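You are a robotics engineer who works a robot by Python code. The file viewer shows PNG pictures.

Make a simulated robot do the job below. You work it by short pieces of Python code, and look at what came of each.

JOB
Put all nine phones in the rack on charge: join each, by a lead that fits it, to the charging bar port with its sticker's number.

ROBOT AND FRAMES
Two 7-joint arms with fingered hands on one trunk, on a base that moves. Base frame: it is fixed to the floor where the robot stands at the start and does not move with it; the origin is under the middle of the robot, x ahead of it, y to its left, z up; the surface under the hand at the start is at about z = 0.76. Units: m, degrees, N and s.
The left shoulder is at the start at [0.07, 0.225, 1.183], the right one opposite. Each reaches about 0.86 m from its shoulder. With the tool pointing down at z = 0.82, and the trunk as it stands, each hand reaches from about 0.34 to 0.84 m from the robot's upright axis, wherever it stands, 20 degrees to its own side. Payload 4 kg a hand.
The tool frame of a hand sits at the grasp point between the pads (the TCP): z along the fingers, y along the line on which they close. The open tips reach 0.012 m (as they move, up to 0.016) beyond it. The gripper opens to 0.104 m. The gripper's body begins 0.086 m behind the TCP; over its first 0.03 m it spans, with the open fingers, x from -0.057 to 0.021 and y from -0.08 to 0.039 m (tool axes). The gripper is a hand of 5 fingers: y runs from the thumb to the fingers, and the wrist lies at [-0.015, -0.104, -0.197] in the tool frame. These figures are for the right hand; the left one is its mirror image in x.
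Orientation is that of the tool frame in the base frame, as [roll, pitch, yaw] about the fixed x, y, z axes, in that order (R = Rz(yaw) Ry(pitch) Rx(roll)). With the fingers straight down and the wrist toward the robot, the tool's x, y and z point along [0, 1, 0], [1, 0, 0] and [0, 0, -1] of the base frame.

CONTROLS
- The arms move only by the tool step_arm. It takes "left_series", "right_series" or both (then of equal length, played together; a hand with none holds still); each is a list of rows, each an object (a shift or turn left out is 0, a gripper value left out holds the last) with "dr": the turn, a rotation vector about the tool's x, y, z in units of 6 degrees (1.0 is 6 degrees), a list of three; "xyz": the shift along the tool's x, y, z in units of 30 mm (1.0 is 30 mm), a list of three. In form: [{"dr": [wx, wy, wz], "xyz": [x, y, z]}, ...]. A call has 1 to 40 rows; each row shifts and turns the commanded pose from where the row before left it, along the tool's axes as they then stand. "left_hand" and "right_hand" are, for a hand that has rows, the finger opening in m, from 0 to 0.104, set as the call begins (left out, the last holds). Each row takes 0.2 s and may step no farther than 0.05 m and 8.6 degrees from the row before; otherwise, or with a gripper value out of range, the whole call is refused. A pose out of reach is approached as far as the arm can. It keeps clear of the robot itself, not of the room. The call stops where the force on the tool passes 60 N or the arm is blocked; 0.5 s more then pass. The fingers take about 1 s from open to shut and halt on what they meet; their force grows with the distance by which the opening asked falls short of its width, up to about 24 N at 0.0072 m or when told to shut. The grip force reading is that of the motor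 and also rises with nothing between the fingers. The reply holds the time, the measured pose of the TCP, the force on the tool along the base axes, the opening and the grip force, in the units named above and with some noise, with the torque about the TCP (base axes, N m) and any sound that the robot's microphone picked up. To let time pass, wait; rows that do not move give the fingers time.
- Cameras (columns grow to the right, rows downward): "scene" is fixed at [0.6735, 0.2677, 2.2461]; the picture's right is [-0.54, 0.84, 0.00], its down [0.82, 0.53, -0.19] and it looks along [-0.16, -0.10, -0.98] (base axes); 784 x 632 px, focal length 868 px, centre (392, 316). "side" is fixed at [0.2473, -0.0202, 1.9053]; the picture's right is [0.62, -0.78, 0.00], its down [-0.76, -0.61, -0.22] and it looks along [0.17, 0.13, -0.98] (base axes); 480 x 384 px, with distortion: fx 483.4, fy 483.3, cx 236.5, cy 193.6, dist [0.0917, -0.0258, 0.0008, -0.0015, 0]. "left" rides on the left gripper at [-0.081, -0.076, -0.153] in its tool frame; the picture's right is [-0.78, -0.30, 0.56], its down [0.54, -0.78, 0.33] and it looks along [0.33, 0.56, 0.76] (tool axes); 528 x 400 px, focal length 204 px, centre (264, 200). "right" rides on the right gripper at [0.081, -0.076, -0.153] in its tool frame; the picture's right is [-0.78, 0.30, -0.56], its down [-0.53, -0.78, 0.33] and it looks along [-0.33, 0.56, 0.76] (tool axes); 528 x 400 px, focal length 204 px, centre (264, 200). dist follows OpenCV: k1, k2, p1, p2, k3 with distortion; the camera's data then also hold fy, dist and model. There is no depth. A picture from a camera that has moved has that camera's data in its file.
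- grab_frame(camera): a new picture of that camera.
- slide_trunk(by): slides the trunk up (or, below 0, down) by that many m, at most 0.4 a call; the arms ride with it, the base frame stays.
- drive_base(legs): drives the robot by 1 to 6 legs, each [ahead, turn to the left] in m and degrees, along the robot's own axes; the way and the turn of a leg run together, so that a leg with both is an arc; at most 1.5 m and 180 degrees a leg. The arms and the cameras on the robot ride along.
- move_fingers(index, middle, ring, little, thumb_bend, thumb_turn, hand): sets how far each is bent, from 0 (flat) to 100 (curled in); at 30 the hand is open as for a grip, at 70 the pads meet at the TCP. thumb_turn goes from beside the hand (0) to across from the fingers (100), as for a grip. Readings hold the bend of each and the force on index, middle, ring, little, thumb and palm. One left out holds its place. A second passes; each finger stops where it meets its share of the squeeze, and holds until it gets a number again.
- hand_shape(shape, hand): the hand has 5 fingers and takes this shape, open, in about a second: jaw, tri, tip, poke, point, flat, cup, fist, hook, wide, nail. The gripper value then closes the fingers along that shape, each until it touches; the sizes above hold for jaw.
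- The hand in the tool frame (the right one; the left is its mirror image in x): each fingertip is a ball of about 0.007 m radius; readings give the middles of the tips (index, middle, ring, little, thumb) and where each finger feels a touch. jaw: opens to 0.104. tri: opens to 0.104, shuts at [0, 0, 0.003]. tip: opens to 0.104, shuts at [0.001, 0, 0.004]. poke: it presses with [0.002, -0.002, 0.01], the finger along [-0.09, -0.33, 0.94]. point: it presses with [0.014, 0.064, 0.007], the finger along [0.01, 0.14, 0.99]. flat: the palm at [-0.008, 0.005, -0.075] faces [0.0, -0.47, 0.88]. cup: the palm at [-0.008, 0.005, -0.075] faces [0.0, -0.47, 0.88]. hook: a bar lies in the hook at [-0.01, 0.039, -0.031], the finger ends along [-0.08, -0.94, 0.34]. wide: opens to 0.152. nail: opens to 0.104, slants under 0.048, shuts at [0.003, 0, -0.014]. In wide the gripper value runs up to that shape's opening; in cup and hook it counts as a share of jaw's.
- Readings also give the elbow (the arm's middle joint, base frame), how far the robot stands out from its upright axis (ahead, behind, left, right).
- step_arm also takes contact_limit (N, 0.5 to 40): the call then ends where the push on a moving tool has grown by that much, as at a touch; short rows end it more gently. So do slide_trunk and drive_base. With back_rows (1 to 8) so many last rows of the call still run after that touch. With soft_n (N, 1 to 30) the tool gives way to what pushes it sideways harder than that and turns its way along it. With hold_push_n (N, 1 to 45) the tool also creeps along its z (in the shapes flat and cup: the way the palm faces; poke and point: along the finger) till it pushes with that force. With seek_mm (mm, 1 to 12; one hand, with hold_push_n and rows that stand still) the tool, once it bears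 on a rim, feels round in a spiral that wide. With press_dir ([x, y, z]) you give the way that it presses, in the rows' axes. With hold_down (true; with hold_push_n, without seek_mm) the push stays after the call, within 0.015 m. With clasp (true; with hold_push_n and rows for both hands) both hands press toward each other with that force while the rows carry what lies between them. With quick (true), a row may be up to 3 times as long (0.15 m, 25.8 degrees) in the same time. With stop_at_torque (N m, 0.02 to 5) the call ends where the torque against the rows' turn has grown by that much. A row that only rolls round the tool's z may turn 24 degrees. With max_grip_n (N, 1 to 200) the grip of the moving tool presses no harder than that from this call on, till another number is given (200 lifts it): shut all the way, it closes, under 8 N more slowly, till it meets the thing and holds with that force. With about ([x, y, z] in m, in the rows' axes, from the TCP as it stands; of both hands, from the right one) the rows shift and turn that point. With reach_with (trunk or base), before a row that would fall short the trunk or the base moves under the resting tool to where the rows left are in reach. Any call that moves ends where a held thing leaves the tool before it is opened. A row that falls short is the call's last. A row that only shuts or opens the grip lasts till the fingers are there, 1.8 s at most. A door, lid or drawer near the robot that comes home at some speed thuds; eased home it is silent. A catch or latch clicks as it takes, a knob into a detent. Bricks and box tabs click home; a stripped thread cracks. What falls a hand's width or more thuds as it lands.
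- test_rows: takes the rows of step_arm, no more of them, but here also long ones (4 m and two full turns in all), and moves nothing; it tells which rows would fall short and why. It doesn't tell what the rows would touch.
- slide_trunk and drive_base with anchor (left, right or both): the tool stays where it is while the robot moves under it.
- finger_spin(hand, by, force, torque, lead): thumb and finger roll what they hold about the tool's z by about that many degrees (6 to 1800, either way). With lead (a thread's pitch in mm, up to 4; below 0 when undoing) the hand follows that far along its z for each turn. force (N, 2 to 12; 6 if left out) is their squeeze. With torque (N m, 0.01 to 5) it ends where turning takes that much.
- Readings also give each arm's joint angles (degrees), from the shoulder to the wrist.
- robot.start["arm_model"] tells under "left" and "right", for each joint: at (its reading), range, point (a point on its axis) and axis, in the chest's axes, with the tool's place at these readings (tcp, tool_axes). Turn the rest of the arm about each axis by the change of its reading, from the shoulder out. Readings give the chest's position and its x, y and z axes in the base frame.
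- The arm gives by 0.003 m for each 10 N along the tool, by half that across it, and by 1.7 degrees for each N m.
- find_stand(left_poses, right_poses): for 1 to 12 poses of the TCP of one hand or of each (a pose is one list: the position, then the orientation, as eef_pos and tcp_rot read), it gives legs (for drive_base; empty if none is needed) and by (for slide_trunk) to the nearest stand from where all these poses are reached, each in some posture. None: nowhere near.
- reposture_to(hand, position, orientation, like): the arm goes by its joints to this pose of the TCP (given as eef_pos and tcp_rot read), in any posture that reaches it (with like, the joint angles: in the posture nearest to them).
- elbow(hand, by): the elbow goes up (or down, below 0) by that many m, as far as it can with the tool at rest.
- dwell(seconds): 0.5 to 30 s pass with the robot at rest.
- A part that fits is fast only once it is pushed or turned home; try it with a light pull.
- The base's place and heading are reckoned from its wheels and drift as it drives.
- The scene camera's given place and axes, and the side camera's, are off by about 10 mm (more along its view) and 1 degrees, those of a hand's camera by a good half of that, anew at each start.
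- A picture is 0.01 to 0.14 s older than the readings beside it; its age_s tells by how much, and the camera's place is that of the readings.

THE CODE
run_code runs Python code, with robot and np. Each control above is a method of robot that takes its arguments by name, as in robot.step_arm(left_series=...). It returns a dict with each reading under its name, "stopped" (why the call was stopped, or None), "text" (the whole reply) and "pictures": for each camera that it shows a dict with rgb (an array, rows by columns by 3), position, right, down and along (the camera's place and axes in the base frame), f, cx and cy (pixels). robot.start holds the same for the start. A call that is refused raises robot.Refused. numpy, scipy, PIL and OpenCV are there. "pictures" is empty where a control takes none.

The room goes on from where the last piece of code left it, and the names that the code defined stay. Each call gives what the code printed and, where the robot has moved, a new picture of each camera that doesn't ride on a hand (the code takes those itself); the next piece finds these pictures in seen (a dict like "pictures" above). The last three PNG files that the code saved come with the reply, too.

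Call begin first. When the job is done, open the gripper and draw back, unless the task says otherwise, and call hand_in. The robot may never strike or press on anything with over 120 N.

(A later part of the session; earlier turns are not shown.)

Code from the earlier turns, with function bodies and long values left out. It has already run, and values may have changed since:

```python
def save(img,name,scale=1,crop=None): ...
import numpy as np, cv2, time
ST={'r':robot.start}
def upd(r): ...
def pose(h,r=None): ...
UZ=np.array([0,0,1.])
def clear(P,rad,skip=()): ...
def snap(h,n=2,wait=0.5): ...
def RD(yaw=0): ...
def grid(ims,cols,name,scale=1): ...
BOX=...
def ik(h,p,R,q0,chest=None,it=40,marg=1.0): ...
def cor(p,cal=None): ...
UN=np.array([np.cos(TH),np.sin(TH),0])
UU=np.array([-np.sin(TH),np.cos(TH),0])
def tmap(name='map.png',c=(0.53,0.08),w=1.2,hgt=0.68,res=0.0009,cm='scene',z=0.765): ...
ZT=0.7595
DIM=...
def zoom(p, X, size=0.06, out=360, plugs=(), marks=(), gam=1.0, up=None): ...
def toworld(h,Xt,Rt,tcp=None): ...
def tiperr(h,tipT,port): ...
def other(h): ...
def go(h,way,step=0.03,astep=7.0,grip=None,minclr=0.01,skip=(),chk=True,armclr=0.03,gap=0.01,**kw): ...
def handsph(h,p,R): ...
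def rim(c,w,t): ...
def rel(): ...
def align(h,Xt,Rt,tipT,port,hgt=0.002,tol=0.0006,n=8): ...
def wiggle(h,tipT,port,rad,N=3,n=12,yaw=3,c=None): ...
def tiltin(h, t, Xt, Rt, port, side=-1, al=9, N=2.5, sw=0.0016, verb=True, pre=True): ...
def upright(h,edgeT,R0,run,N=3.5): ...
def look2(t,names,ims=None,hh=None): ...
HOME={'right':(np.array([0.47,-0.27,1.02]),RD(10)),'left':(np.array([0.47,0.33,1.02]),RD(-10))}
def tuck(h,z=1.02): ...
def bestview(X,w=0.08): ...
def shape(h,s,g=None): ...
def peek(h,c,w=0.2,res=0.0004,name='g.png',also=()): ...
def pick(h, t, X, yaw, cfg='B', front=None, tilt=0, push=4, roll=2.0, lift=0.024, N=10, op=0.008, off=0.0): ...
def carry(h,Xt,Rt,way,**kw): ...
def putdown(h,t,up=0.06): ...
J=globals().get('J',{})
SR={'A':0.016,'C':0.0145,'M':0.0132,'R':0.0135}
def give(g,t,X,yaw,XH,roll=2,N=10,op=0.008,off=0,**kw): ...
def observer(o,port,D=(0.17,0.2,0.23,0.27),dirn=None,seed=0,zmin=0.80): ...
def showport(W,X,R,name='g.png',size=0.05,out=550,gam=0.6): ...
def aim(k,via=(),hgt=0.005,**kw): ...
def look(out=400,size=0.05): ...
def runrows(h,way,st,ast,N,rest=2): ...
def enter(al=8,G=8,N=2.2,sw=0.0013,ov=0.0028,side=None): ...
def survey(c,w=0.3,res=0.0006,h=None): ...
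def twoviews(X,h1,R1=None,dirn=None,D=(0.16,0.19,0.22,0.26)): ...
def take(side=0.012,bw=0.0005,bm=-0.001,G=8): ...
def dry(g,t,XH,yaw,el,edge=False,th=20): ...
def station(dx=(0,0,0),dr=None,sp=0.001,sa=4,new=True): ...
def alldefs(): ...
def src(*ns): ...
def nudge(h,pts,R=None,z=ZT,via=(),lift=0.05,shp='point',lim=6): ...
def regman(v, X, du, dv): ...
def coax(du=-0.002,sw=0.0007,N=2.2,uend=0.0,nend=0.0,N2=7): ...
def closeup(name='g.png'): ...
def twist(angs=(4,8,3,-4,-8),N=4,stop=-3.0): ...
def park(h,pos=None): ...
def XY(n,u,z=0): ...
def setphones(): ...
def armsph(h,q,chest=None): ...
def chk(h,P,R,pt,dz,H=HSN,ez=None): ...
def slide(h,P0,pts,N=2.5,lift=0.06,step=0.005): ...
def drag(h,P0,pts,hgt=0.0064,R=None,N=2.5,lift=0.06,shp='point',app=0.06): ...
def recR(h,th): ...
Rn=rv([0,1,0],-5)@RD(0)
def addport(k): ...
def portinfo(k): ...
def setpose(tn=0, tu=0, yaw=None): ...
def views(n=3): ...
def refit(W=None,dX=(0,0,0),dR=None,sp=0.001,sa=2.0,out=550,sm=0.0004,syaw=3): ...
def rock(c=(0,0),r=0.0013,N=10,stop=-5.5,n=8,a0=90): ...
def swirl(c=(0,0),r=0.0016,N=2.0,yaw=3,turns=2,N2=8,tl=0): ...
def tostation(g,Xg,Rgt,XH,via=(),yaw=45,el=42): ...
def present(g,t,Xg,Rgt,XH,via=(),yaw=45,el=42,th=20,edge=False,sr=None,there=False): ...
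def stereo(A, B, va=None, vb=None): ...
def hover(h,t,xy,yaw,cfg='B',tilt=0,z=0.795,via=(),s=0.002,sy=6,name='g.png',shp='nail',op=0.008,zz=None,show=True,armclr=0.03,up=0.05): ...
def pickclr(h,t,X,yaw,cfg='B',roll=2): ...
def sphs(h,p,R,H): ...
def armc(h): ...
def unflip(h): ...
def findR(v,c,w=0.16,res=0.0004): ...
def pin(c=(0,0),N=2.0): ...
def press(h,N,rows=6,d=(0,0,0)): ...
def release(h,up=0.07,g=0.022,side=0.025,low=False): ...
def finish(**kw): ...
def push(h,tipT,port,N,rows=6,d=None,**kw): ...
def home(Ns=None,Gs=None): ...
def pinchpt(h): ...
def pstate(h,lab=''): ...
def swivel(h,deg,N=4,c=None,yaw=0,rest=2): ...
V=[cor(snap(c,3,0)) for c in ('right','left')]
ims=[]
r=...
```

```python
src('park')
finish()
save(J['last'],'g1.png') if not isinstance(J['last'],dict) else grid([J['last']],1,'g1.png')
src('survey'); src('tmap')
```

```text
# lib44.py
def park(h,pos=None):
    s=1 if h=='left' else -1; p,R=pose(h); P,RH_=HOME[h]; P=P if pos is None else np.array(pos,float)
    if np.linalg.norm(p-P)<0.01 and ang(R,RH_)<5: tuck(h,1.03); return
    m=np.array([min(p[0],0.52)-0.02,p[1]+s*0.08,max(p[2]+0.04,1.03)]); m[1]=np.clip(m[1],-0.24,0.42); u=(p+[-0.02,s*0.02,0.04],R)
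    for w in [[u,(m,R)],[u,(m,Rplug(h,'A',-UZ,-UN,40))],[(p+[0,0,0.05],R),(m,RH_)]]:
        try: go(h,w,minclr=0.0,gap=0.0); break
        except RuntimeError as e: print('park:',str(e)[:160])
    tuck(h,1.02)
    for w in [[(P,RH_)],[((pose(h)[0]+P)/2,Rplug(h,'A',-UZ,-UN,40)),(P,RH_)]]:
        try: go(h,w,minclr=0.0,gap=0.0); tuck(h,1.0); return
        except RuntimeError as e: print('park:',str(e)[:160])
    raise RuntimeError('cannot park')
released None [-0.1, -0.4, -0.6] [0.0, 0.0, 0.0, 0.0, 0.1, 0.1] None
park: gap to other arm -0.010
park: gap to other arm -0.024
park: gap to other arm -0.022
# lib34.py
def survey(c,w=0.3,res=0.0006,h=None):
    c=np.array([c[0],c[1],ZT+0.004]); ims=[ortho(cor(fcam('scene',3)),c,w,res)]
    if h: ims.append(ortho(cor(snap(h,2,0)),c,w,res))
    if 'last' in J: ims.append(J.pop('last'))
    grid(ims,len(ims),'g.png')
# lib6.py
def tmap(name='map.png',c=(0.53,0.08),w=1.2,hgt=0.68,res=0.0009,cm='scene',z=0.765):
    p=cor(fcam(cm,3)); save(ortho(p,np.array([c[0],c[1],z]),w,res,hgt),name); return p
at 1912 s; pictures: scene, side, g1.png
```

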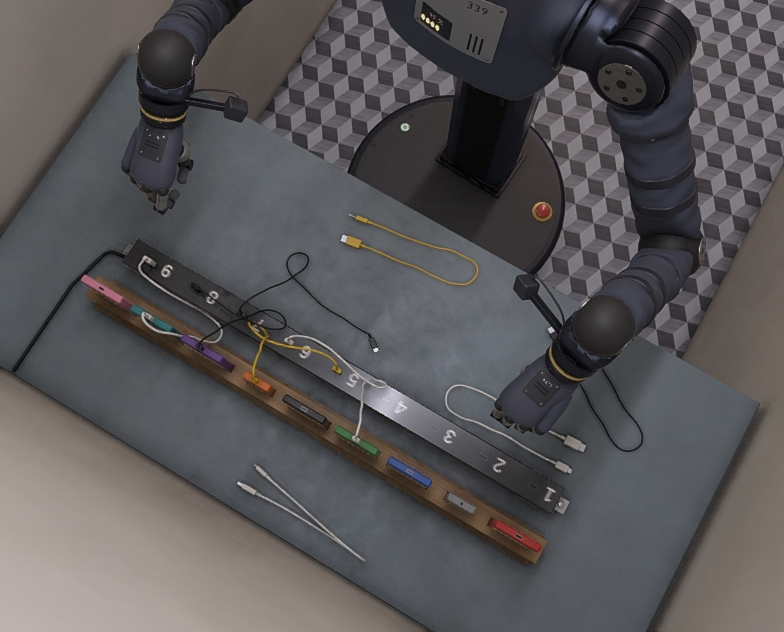

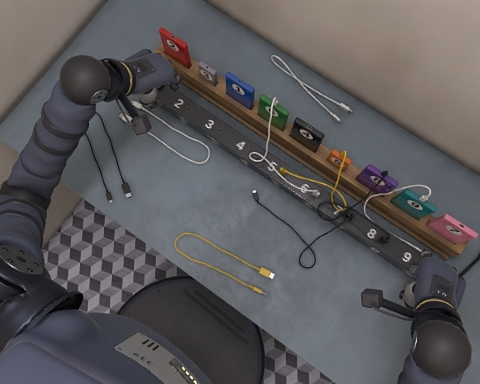

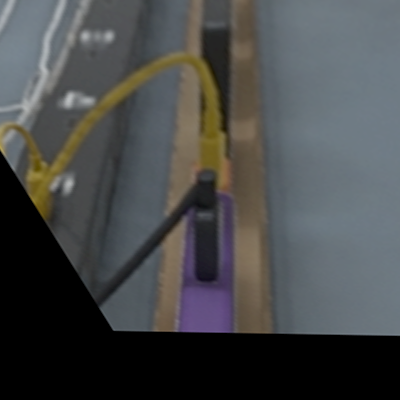

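```python
tmap()
for n in ['pickclr','drag','carry','putdown','tostation','station','dry','recpose','hoframe']: src(n)
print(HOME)
```

```text
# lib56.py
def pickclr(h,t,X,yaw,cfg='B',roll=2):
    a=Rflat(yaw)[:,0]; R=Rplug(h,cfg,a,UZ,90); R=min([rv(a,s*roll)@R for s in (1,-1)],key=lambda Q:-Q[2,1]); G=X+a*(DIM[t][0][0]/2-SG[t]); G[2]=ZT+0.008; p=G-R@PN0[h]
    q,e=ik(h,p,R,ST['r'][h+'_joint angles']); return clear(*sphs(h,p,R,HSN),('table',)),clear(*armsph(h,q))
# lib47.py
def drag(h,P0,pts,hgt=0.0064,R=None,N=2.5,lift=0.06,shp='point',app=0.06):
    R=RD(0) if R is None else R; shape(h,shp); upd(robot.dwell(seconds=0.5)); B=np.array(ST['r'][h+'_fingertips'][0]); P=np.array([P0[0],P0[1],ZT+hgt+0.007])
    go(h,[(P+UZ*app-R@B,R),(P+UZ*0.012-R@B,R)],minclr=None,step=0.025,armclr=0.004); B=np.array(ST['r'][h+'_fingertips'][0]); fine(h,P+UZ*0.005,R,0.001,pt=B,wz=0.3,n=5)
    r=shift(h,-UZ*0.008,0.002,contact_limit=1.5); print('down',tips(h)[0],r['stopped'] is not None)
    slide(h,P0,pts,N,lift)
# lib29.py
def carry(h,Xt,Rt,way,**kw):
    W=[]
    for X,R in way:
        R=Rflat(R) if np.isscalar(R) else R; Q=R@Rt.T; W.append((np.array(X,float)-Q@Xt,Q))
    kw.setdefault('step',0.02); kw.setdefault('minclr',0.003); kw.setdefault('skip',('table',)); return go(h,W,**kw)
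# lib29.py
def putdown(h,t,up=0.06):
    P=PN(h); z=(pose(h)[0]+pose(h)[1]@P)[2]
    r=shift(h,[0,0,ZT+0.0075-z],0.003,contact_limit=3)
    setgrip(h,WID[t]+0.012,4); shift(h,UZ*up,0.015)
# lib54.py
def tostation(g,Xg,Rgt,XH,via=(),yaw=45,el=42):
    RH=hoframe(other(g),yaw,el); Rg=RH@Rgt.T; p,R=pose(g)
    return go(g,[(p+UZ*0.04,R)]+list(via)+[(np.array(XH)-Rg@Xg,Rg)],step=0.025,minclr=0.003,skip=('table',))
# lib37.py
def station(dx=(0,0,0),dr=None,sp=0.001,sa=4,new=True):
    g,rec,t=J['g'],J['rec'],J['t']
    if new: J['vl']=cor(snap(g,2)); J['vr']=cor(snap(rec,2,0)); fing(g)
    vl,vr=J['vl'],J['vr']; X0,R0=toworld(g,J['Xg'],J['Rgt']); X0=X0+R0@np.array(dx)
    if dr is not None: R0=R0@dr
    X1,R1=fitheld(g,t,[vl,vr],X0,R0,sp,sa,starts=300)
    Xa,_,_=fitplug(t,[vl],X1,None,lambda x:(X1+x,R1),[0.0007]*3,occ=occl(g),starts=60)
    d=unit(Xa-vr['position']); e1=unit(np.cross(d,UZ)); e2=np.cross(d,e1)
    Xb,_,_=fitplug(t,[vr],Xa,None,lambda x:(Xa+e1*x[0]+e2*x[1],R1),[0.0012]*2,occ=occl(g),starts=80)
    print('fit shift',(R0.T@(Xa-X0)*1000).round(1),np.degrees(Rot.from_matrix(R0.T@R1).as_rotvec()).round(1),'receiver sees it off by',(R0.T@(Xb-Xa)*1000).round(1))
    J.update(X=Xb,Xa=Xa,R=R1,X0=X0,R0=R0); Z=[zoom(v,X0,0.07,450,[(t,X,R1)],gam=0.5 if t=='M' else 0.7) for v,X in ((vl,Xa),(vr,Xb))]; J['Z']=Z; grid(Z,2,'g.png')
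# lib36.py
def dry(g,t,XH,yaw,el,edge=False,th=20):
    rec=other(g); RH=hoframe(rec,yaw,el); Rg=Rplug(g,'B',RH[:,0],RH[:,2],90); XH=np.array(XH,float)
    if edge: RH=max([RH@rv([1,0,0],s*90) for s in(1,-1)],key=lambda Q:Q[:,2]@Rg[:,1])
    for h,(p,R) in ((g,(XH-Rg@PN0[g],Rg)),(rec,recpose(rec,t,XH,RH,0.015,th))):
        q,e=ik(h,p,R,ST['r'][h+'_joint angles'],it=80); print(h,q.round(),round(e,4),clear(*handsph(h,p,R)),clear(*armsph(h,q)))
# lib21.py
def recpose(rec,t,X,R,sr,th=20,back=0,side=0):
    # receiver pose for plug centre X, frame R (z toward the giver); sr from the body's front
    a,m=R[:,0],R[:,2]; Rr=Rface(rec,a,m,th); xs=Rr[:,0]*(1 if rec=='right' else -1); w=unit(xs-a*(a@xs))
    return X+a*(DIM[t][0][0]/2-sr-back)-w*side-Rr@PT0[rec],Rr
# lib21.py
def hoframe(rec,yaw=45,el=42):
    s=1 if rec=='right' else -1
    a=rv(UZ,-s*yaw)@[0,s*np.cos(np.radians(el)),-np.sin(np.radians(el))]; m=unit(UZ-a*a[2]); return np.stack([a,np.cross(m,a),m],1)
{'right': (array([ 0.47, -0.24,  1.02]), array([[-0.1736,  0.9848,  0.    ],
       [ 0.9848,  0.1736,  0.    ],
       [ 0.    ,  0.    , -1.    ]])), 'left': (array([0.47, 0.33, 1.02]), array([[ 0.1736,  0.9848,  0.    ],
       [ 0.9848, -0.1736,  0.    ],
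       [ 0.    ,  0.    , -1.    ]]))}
at 1912 s; pictures: map.png
```

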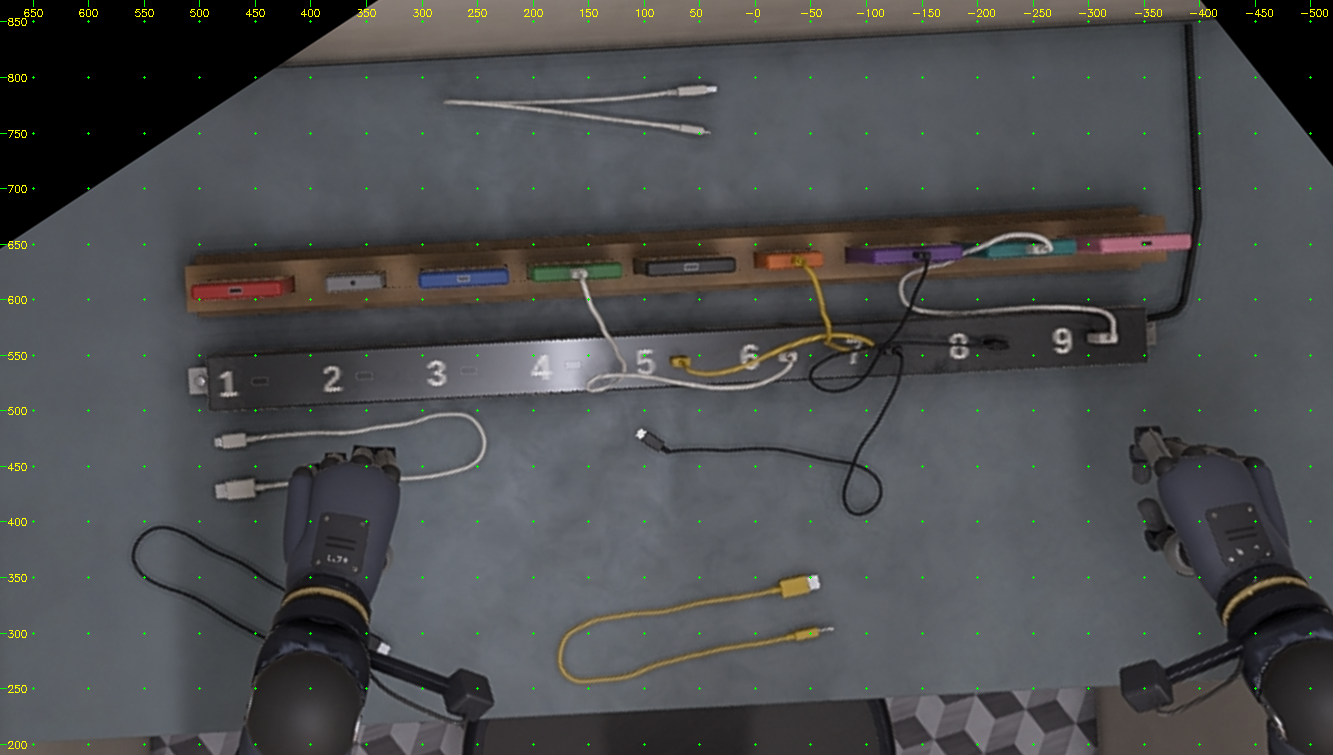

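```python
X=np.array([0.473,0.093,ZT+0.003])
for yw in (55,65,75):
    print(yw,pickclr('left','M',X,yw),pickclr('left','M',X-[0.01,0,0],yw))
dry('left','M',(0.46,0.0,0.96),45,42)
dry('left','M',(0.46,-0.04,0.96),45,42,th=12)
print(BOX.keys())
```

```text
55 ((0.0019, 'bar', 8), (0.1388, 'table', 4)) ((0.0112, 'bar', 8), (0.1394, 'table', 4))
65 ((-0.0011, 'bar', 2), (0.1378, 'table', 4)) ((0.0088, 'bar', 2), (0.139, 'table', 5))
75 ((-0.0035, 'bar', 2), (0.1378, 'table', 5)) ((0.0065, 'bar', 2), (0.1379, 'table', 5))
left [ 21.   4. -14.  97.  59. -92.  -2.] 0.0 (0.1027, 'black', 9) (0.1475, 'table', 2)
right [  2.  23. -22. 111.  89. -36. -50.] 0.0001 (0.144, 'port6', 1) (0.1757, 'table', 4)
left [ 22.   1. -17.  95.  56. -89.   0.] 0.0003 (0.1014, 'port6', 8) (0.1492, 'table', 2)
right [ -2.  31. -22. 116.  87. -27. -50.] 0.0 (0.15, 'port6', 1) (0.1516, 'wallR', 2)
dict_keys(['table', 'wall', 'wallR', 'wallL', 'bar', 'rack', 'red', 'gray', 'blue', 'green', 'pluggreen', 'black', 'orange', 'purple', 'teal', 'plugteal', 'pink', 'port6', 'port7', 'port9', 'port8', 'port5', 'plugorange', 'plugpurple'])
at 1912 s; pictures: none, as the robot has not moved
```

```python
src('slide'); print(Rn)
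h='left'
P0=(0.494,0.084)
shape(h,'point'); upd(robot.dwell(seconds=0.5)); B=np.array(ST['r'][h+'_fingertips'][0]); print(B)
for R in (RD(0),Rn):
    P=np.array([P0[0],P0[1],ZT+0.0134]); p=P-R@B
    q,e=ik(h,p,R,ST['r'][h+'_joint angles']); print(q.round(),e,clear(*handsph(h,p,R),('table',)),clear(*armsph(h,q)))
```

```text
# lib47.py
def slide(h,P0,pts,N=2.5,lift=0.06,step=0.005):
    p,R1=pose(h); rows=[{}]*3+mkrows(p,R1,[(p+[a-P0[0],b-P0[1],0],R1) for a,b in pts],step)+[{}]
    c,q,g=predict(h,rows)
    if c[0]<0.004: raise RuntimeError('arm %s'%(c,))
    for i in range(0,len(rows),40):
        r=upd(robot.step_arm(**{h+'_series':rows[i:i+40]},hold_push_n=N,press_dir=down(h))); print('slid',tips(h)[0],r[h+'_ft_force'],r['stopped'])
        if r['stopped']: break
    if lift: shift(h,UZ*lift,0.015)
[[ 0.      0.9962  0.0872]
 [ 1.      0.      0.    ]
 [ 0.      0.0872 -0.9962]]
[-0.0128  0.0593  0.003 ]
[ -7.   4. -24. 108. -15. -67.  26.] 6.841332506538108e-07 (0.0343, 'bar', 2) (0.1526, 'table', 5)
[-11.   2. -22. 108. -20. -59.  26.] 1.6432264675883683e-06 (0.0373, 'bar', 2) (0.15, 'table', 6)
at 1914 s; pictures: scene, side
```

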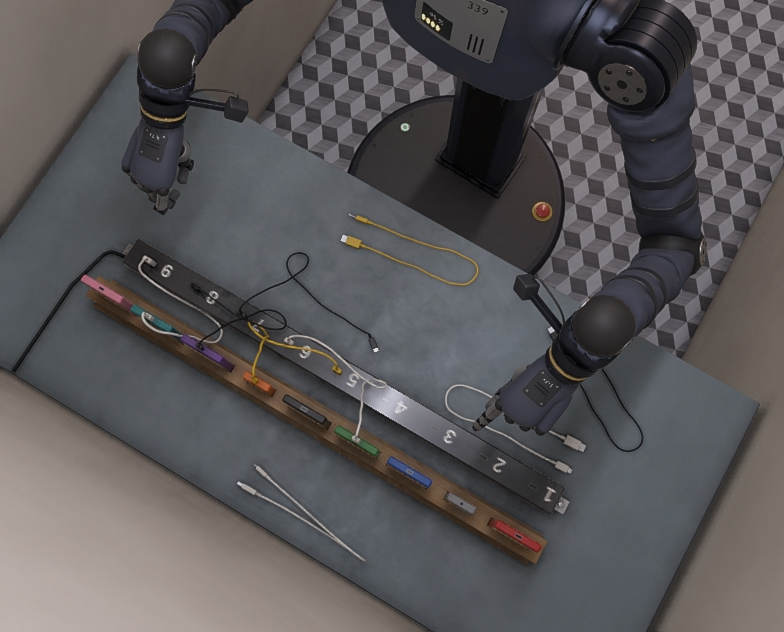

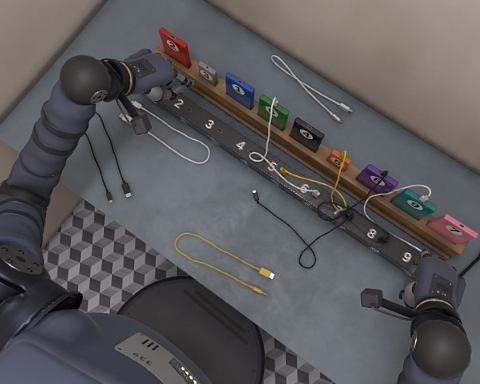

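```python
drag('left',(0.472,0.093),[(0.447,0.088)],hgt=0.0055,R=Rn,lift=0.09)
go('left',(pose('left')[0]+[0,0.10,0.03],pose('left')[1]))
survey((0.45,0.06),0.25,0.0005,'left')
```

```text
down [0.4758 0.0929 0.7763] True
slid [0.4503 0.0876 0.7724] [0.8, 0.2, 2.0] None
at 1926 s; pictures: scene, side, g.png
```

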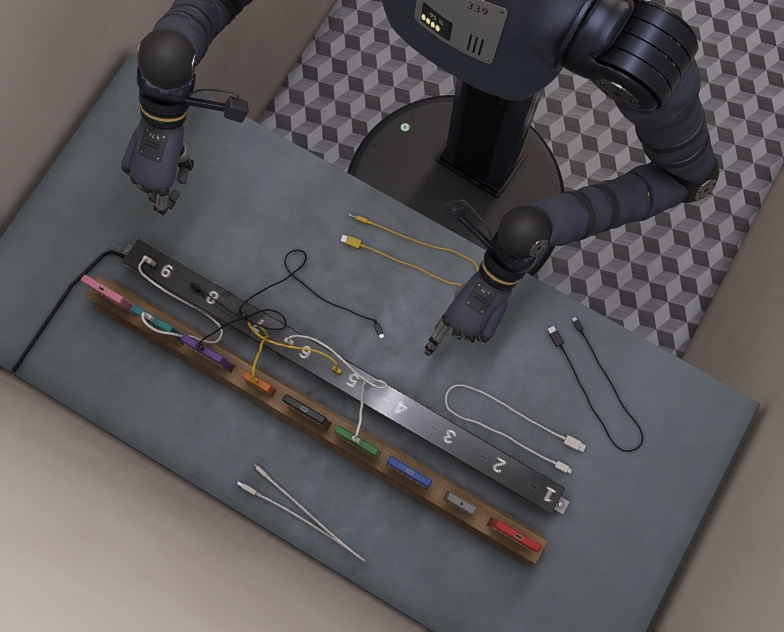

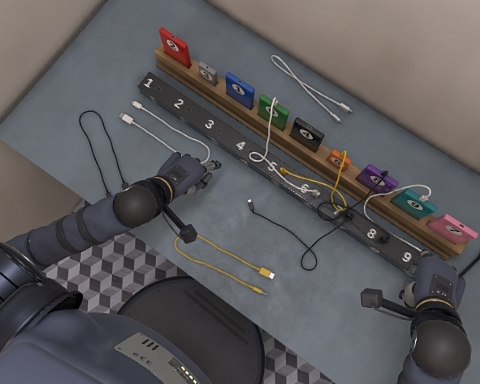

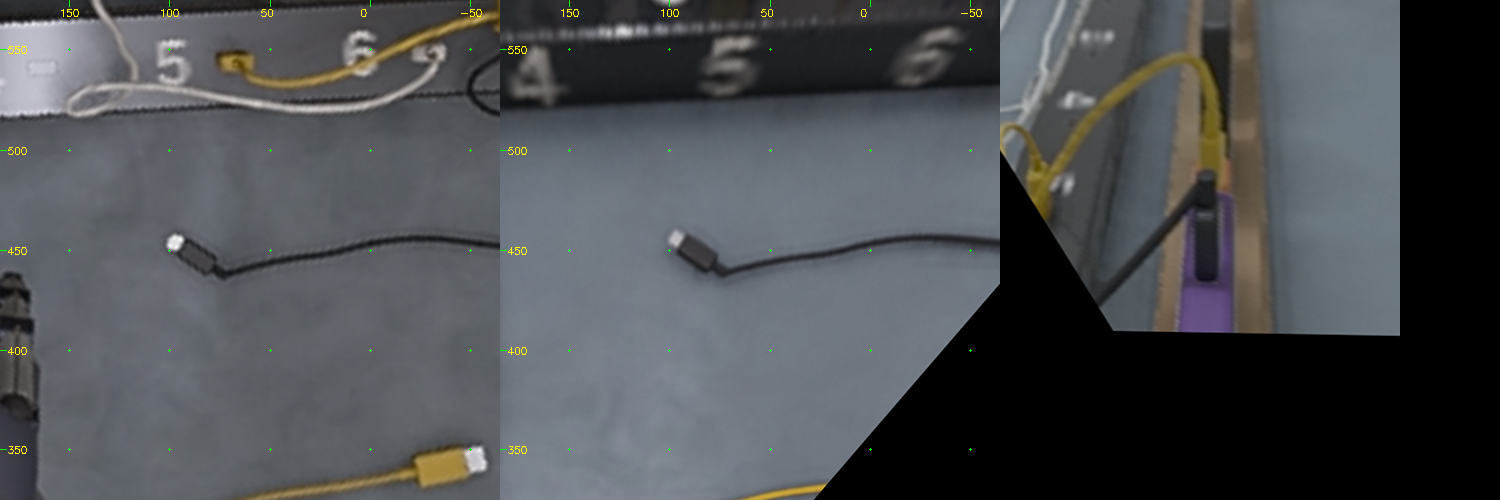

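```python
X,yw=hover('left','M',(0.448,0.086),55)
```

```text
plug [0.4474 0.0869 0.7622] 56.2 q [7.0, 24.5, -34.4, 104.4, 23.0, -58.4, 2.7] elbow [0.1231, 0.3511, 0.9629] pick clearance ((0.0274, 'bar', 8), (0.1458, 'table', 11))
at 1929 s; pictures: scene, side, g.png
```

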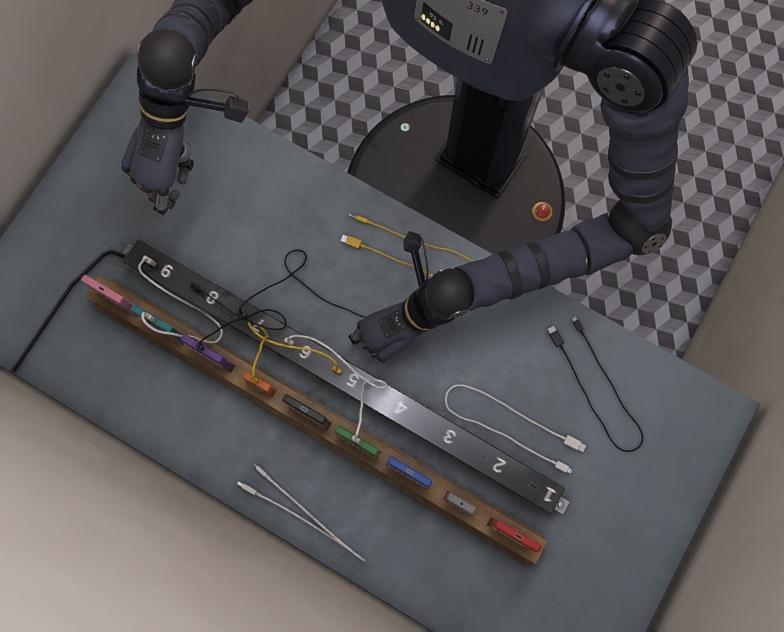

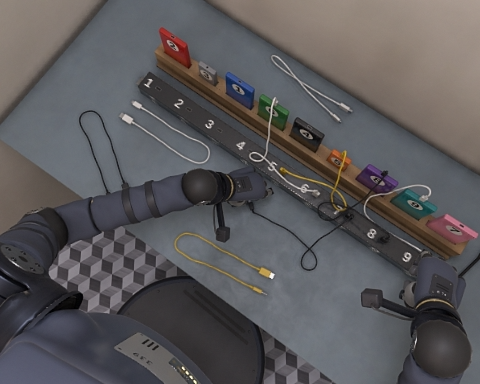

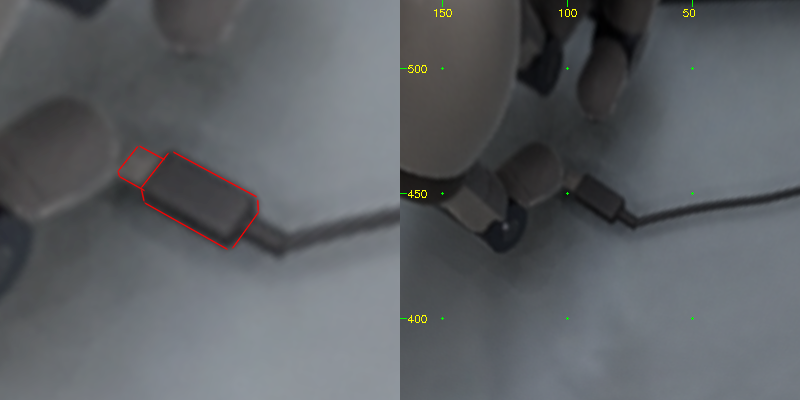

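```python
print(SR)
give('left','M',X,yw,(0.46,0.0,0.96),th=15)
```

```text
{'A': 0.016, 'C': 0.0145, 'M': 0.0132, 'R': 0.0135}
down: along 0.4 across -1.0 tip heights [7.6 9. ] [0.5, 0.1, 0.0, 0.0, 4.1, 0.0]
shut: heights [7.8 7.9] 0.0078 [10.5, 0.1, 0.1, 0.1, 7.9, 0.0] None
lift None 0.0074 [7.3, 0.1, 0.0, 0.1, 7.3, 0.0]
 t 1944.3 gap 0.0074 ff [7.1, 0.0, 0.0, 0.1, 7.2, 0.0] F [0.3, -0.3, 0.4] tips [-0.0043, 0.01, -0.0148] [-0.0042, -0.0119, -0.0156] touch [[-0.001, 0.0043, -0.0103], None, None, None, [-0.0006, -0.0073, -0.0115]] pos [0.4594, -0.0015, 0.948] stop None []
fit shift [-0.6 -1.6  0.5] [-0.7  2.8 -0.8] receiver sees it off by [ 0.  -0.9 -0.1]
at 1944 s; pictures: scene, side, g.png
```

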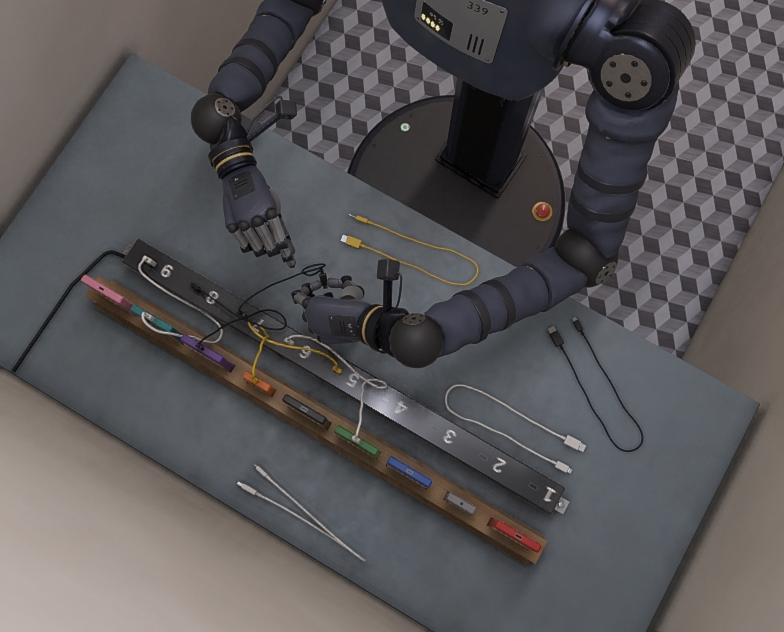

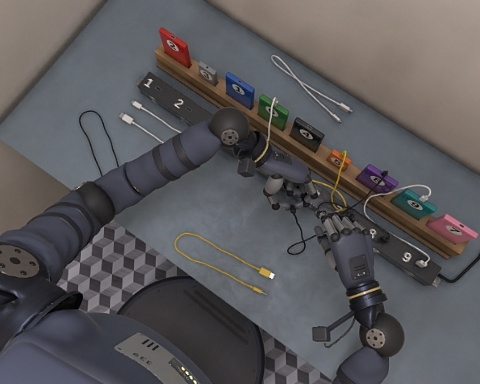

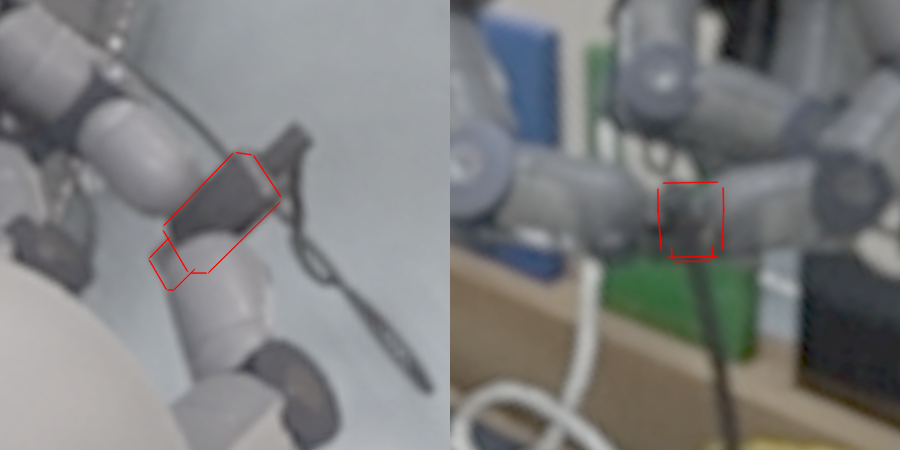

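```python
vl,vr=J['vl'],J['vr']; R1=J['R']
Xc=J['Xa']+R1[:,1]*0.0004
grid([zoom(vr,J['X0'],0.035,500,gam=0.5),zoom(vr,J['X0'],0.035,500,[('M',Xc,R1)],gam=0.5),zoom(vl,J['X0'],0.04,500,[('M',J['Xa'],R1)],gam=0.6)],3,'g.png')
```

```text
at 1944 s; pictures: g.png
```

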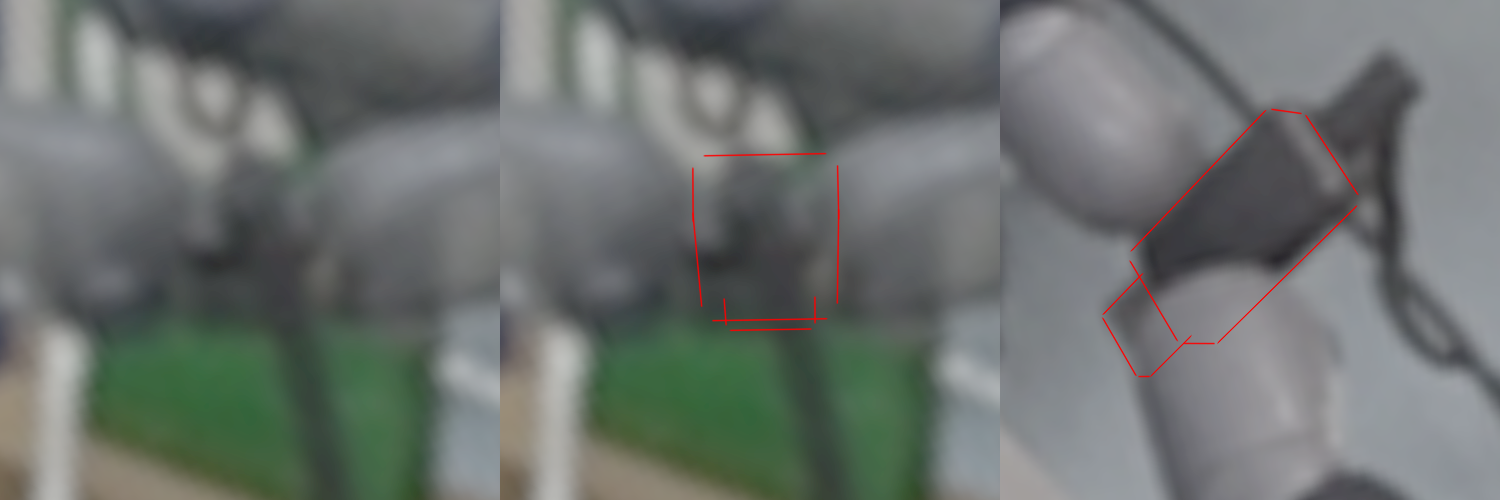

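```python
J['X']=J['Xa']+R1[:,1]*0.001
take(bw=0.0)
```

```text
receiver off (a,w,m) [-0.2 -0.   0.2] [0.0, 0.0, 0.0, 0.0, 0.0, 0.0]
shut t 1950.6 gap 0.0001 ff [10.4, 0.0, 0.1, 0.0, 10.4, 0.0] F [-1.0, -0.6, 0.6] tips [0.0015, 0.007, 0.0055] [-0.0001, -0.0086, 0.005] touch [[0.0005, 0.0031, 0.0051], None, None, None, [-0.0002, -0.0044, 0.004]] pos [0.457, -0.0049, 0.9663] stop None []
t 1955.3 touch-ball idx [-0.6 -4.  -0.4] th [-0.5  4.6 -1.6] centres apart 15.7 mid touch [ 0.2 -0.5  4.2] N 10.4
centre-pinch (a,w,m) [ 2.6 -0.5  0.3]
at 1955 s; pictures: scene, side, g0.png
```

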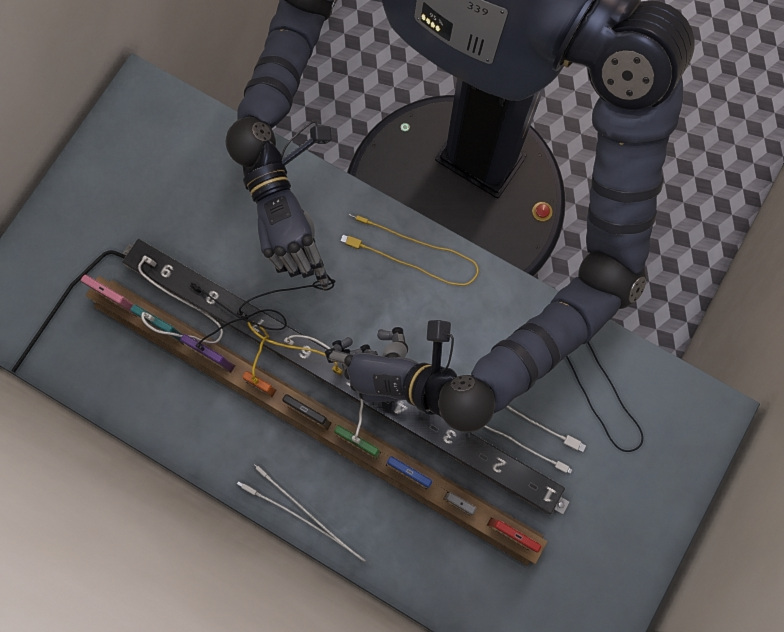

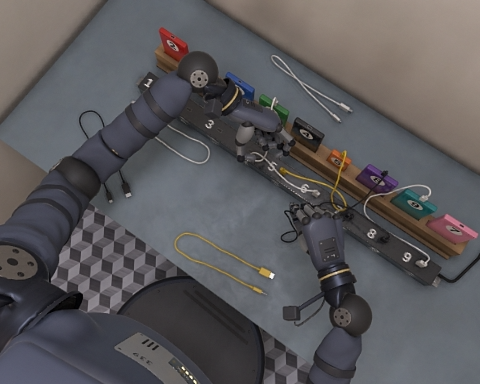

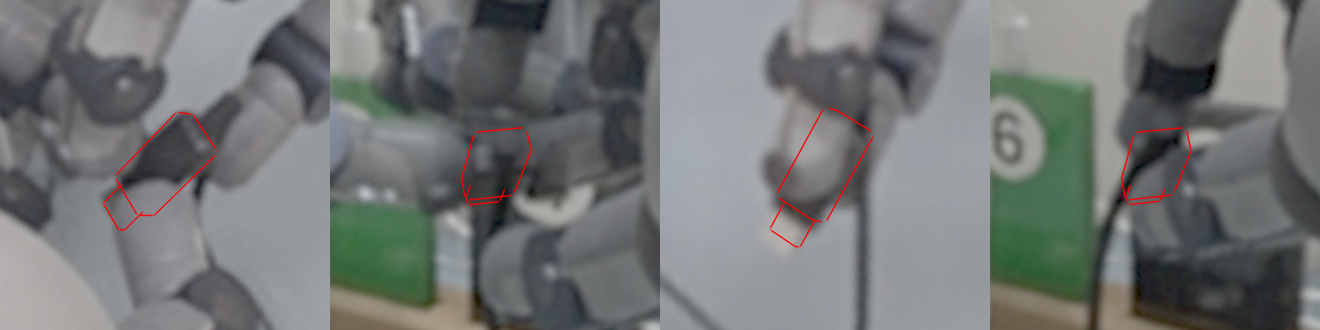

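```python
aim('pink',via=[(0.52,-0.17,1.0),(0.62,-0.28,0.99)],hgt=0.005,dirn=[-0.7,1,0.6],D=(0.14,0.17,0.2,0.23,0.27),zmin=0.93)
print(ST['r']['right_ft_force'],J['W'][0]['position']-J['port'])
```

```text
elbow [0.2621, -0.3396, 1.0212]
reg [array([0., 0., 0.]), array([-0.8,  0.6, -0.1])]
t 1966.5 touch-ball idx [-0.6 -3.6 -0.9] th [ 0.2  5.6 -1.2] centres apart 15.7 mid touch [0.5 0.2 4.2] N 10.4
tilt n -1.1 u -2.2 yaw -2.2 tip err [ 0.2 -1.5  5.8] centre-pinch (a,w,m) [ 1.5 -0.6  0.3]
fit moved [-1.  -0.2  0. ] [ 2.3  1.  -2.3] tips [0.0015 0.007  0.0055] [-0.0001 -0.0086  0.005 ] 10.5
[-0.4, -0.4, -0.4] [-0.0913  0.1081  0.1121]
at 1967 s; pictures: scene, side, g.png
```

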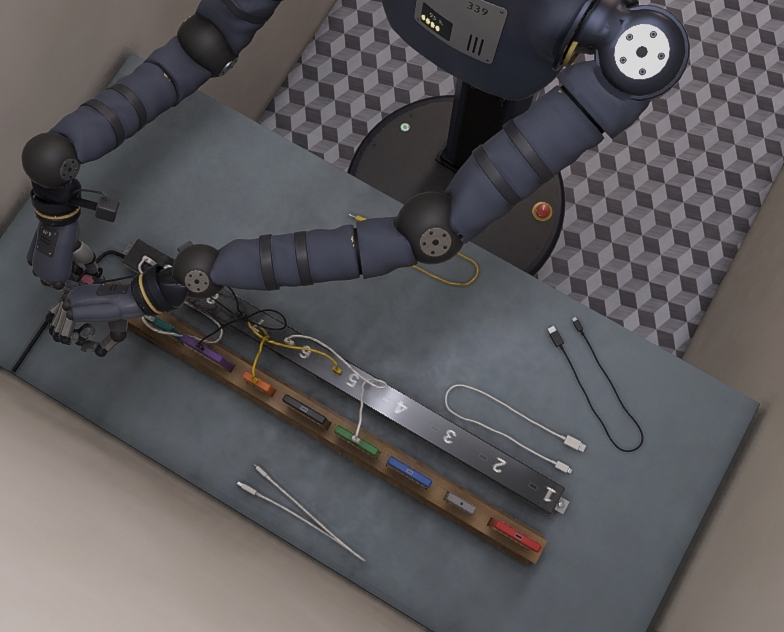

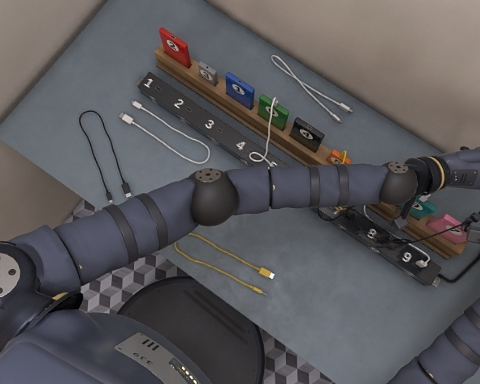

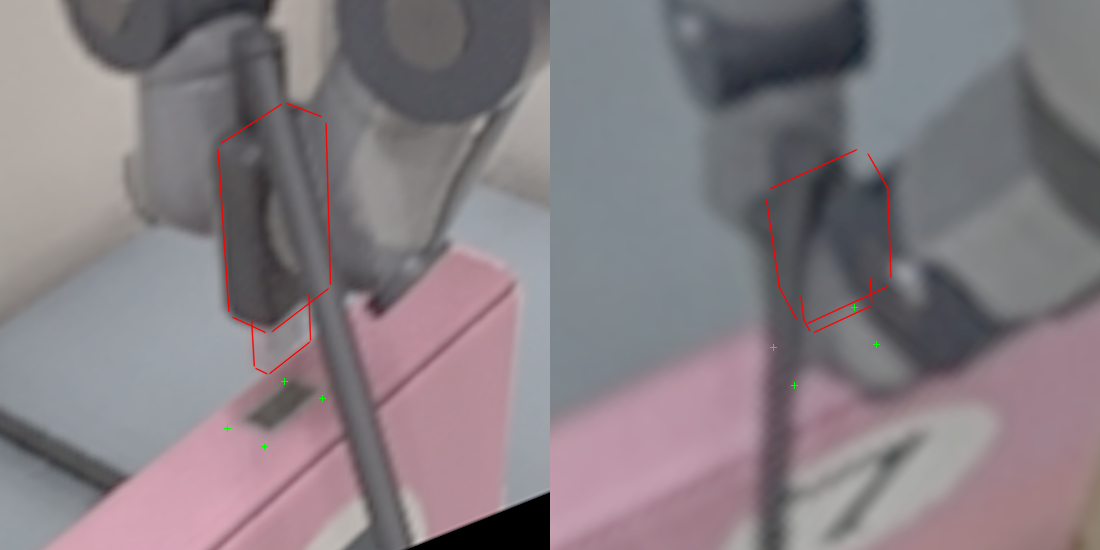

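```python
code='''
def seeport(out=520,sz=0.04,sz2=0.02,name='g.png',n=3,gam=None):
    rec=J['rec']; gm=gam or (0.55 if J['t']=='M' else 0.8); v=cor(snap(other(rec),n,0)); X,R=toworld(rec,J['Xt'],J['Rt']); J['v']=v
    rm=rim(J['port'],DIM[J['t']][1][1]+0.0025,DIM[J['t']][1][2]+0.0025)
    grid([zoom(v,J['port']+UZ*0.012,sz,out,[(J['t'],X,R)],rm,gam=gm),zoom(v,J['port']+UZ*0.012,sz,out,gam=gm),zoom(v,J['port']+UZ*0.003,sz2,out,gam=gm)],3,name)
'''
open('lib64.py','a').write(code); exec(code)
d=pin((0.0,0.0),N=1.6); pstate('right'); seeport()
```

```text
over [0.3 0.2 3.4]
down [ 1.2  1.4 -1.3] [0.1 0.  0.5]
down [ 1.1  1.1 -1.2] [0.  0.3 1.5]
 pinch [ 0.9  1.8 15.8] lineyaw 6.1 lean 17.3 F [0.  0.3 1.5] ff 10.6 10.7 dx 1.6 dy 15.6
at 1971 s; pictures: scene, side, g.png
```

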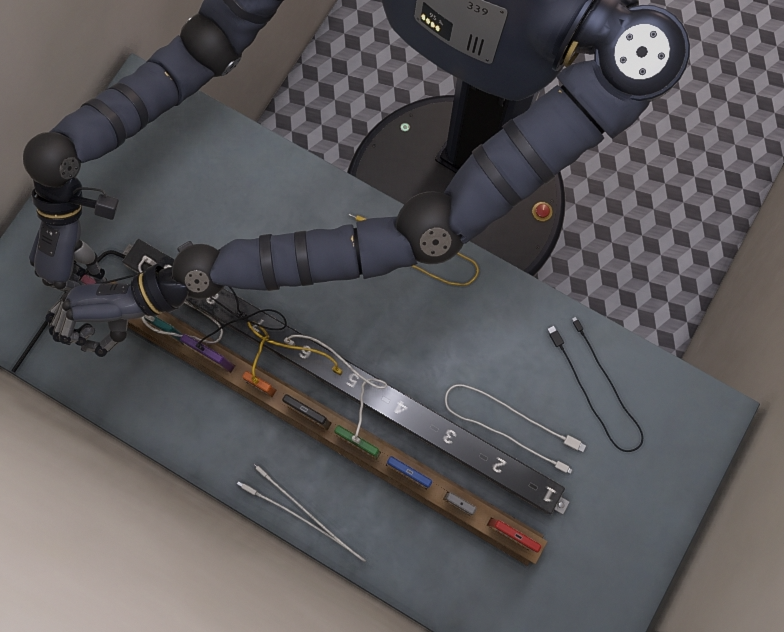

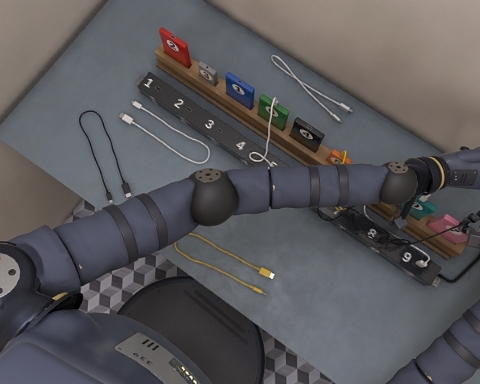

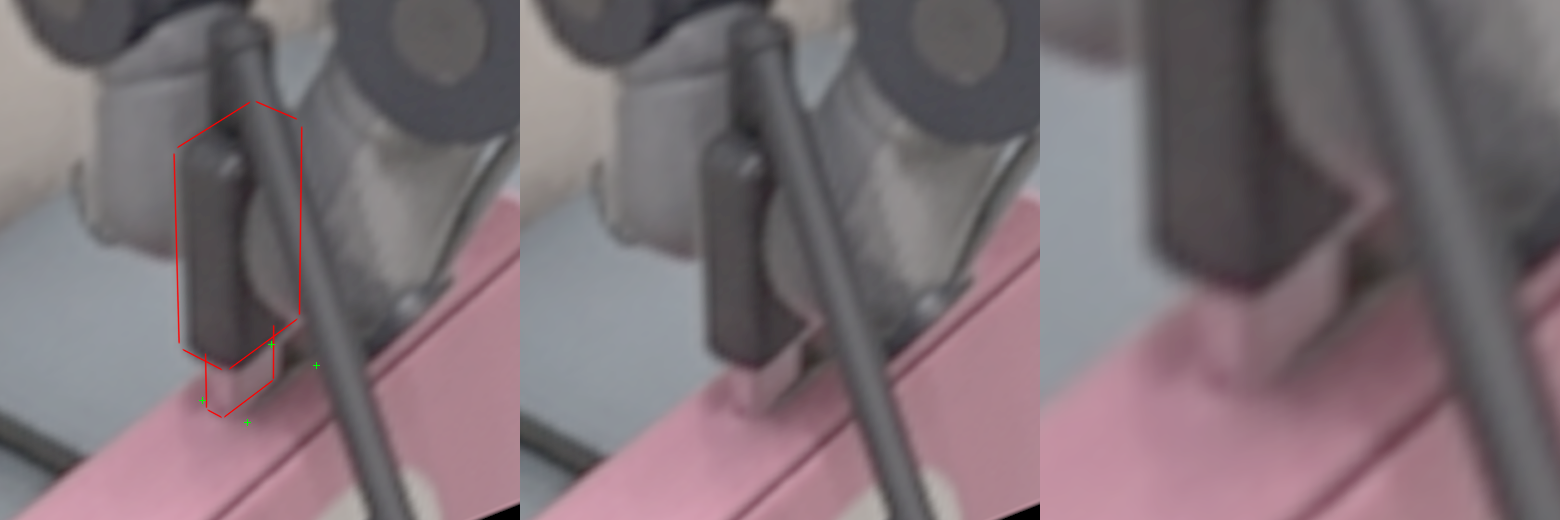

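```python
code='''
def glide(dn,du,N=1.6,sw=0.0005,rest=3):
    h=J['rec']; p,R=pose(h); D=UN*dn+UU*du
    r,Fm=runrows(h,[(p+D*0.4+UN*sw,R),(p+D*0.8-UN*sw,R),(p+D,R)],0.0004,3,N,rest); print('glide tip',tiperr(h,J['tipT'],J['port'])); pstate(h); return r
'''
open('lib64.py','a').write(code); exec(code)
r=glide(-0.0003,-0.002); seeport()
```

```text
glide tip [-0.2 -0.4 -1.9]
 pinch [-0.5  0.2 15.1] lineyaw 6.1 lean 17.3 F [0.3 0.3 1.2] ff 10.8 10.7 dx 1.6 dy 15.6
at 1973 s; pictures: scene, side, g.png
```

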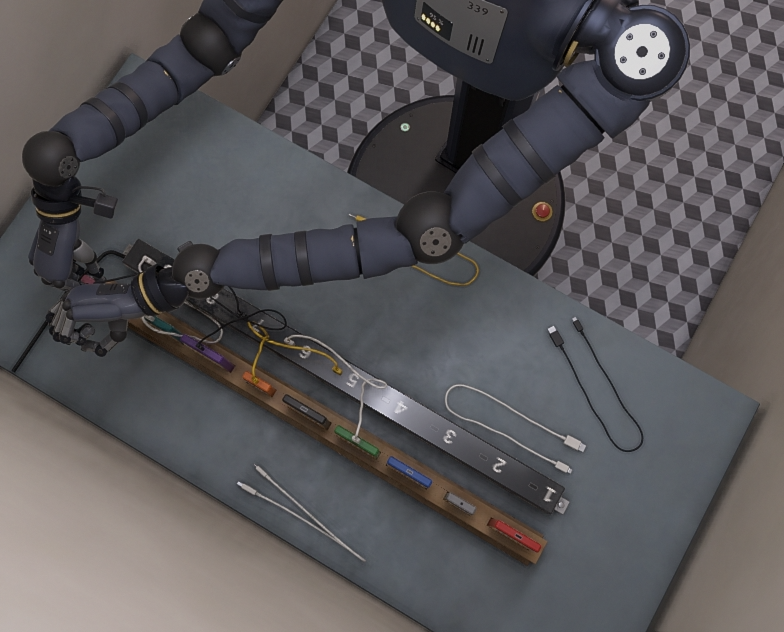

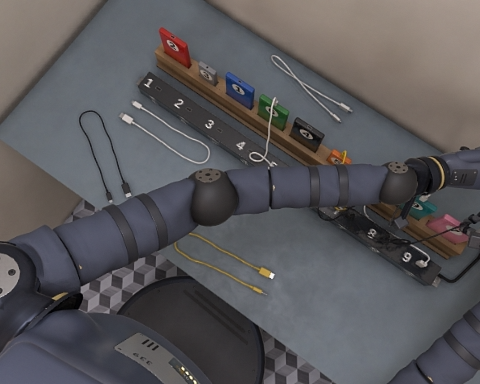

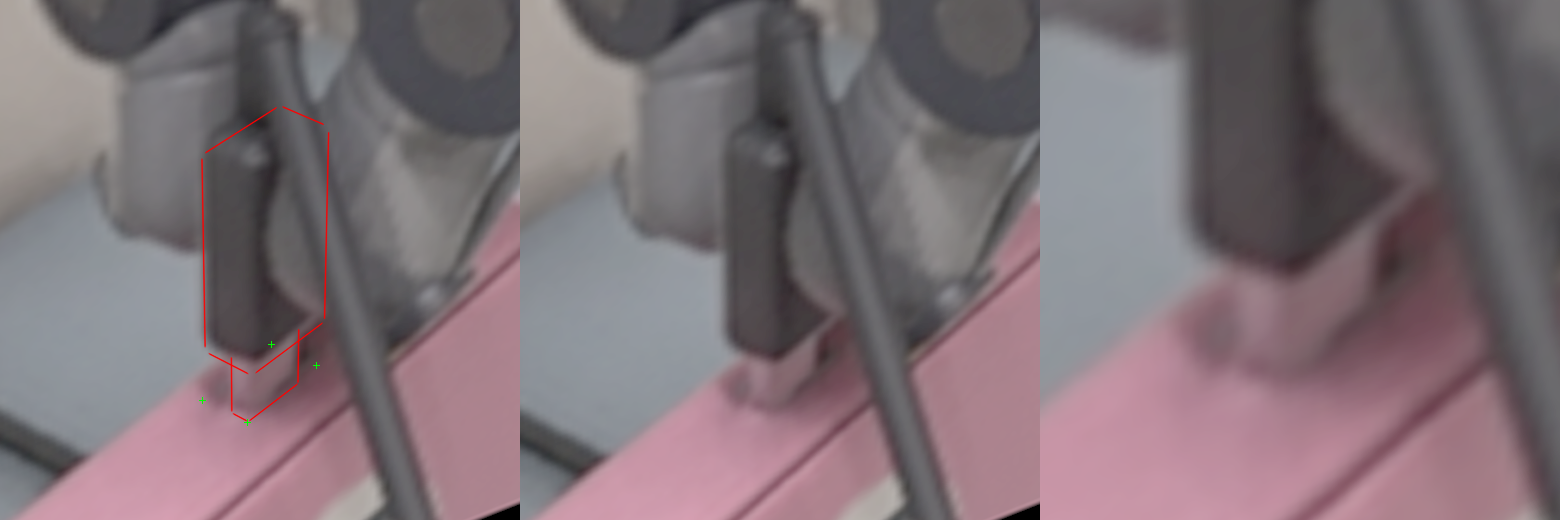

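```python
r=glide(0.0002,-0.0008,N=2.2,sw=0.0007)
r=push('right',J['tipT'],J['port'],5,5); pstate('right'); seeport()
```

```text
glide tip [ 1.  -1.6 -0.7]
 pinch [ 0.7 -0.9 16.3] lineyaw 6.1 lean 17.3 F [-0.2 -0.1  2.1] ff 10.8 10.9 dx 1.6 dy 15.6  
push 5 err [ 0.5 -1.7 -1.2] F(n,u,z) [-0.1 -0.2  3.6] ff 11.4 11.1 dx 1.6 heard None 
 pinch [ 0.2 -1.1 15.8] lineyaw 6.2 lean 17.4 F [-0.1 -0.2  3.6] ff 11.4 11.1 dx 1.6 dy 15.6
at 1977 s; pictures: scene, side, g.png
```

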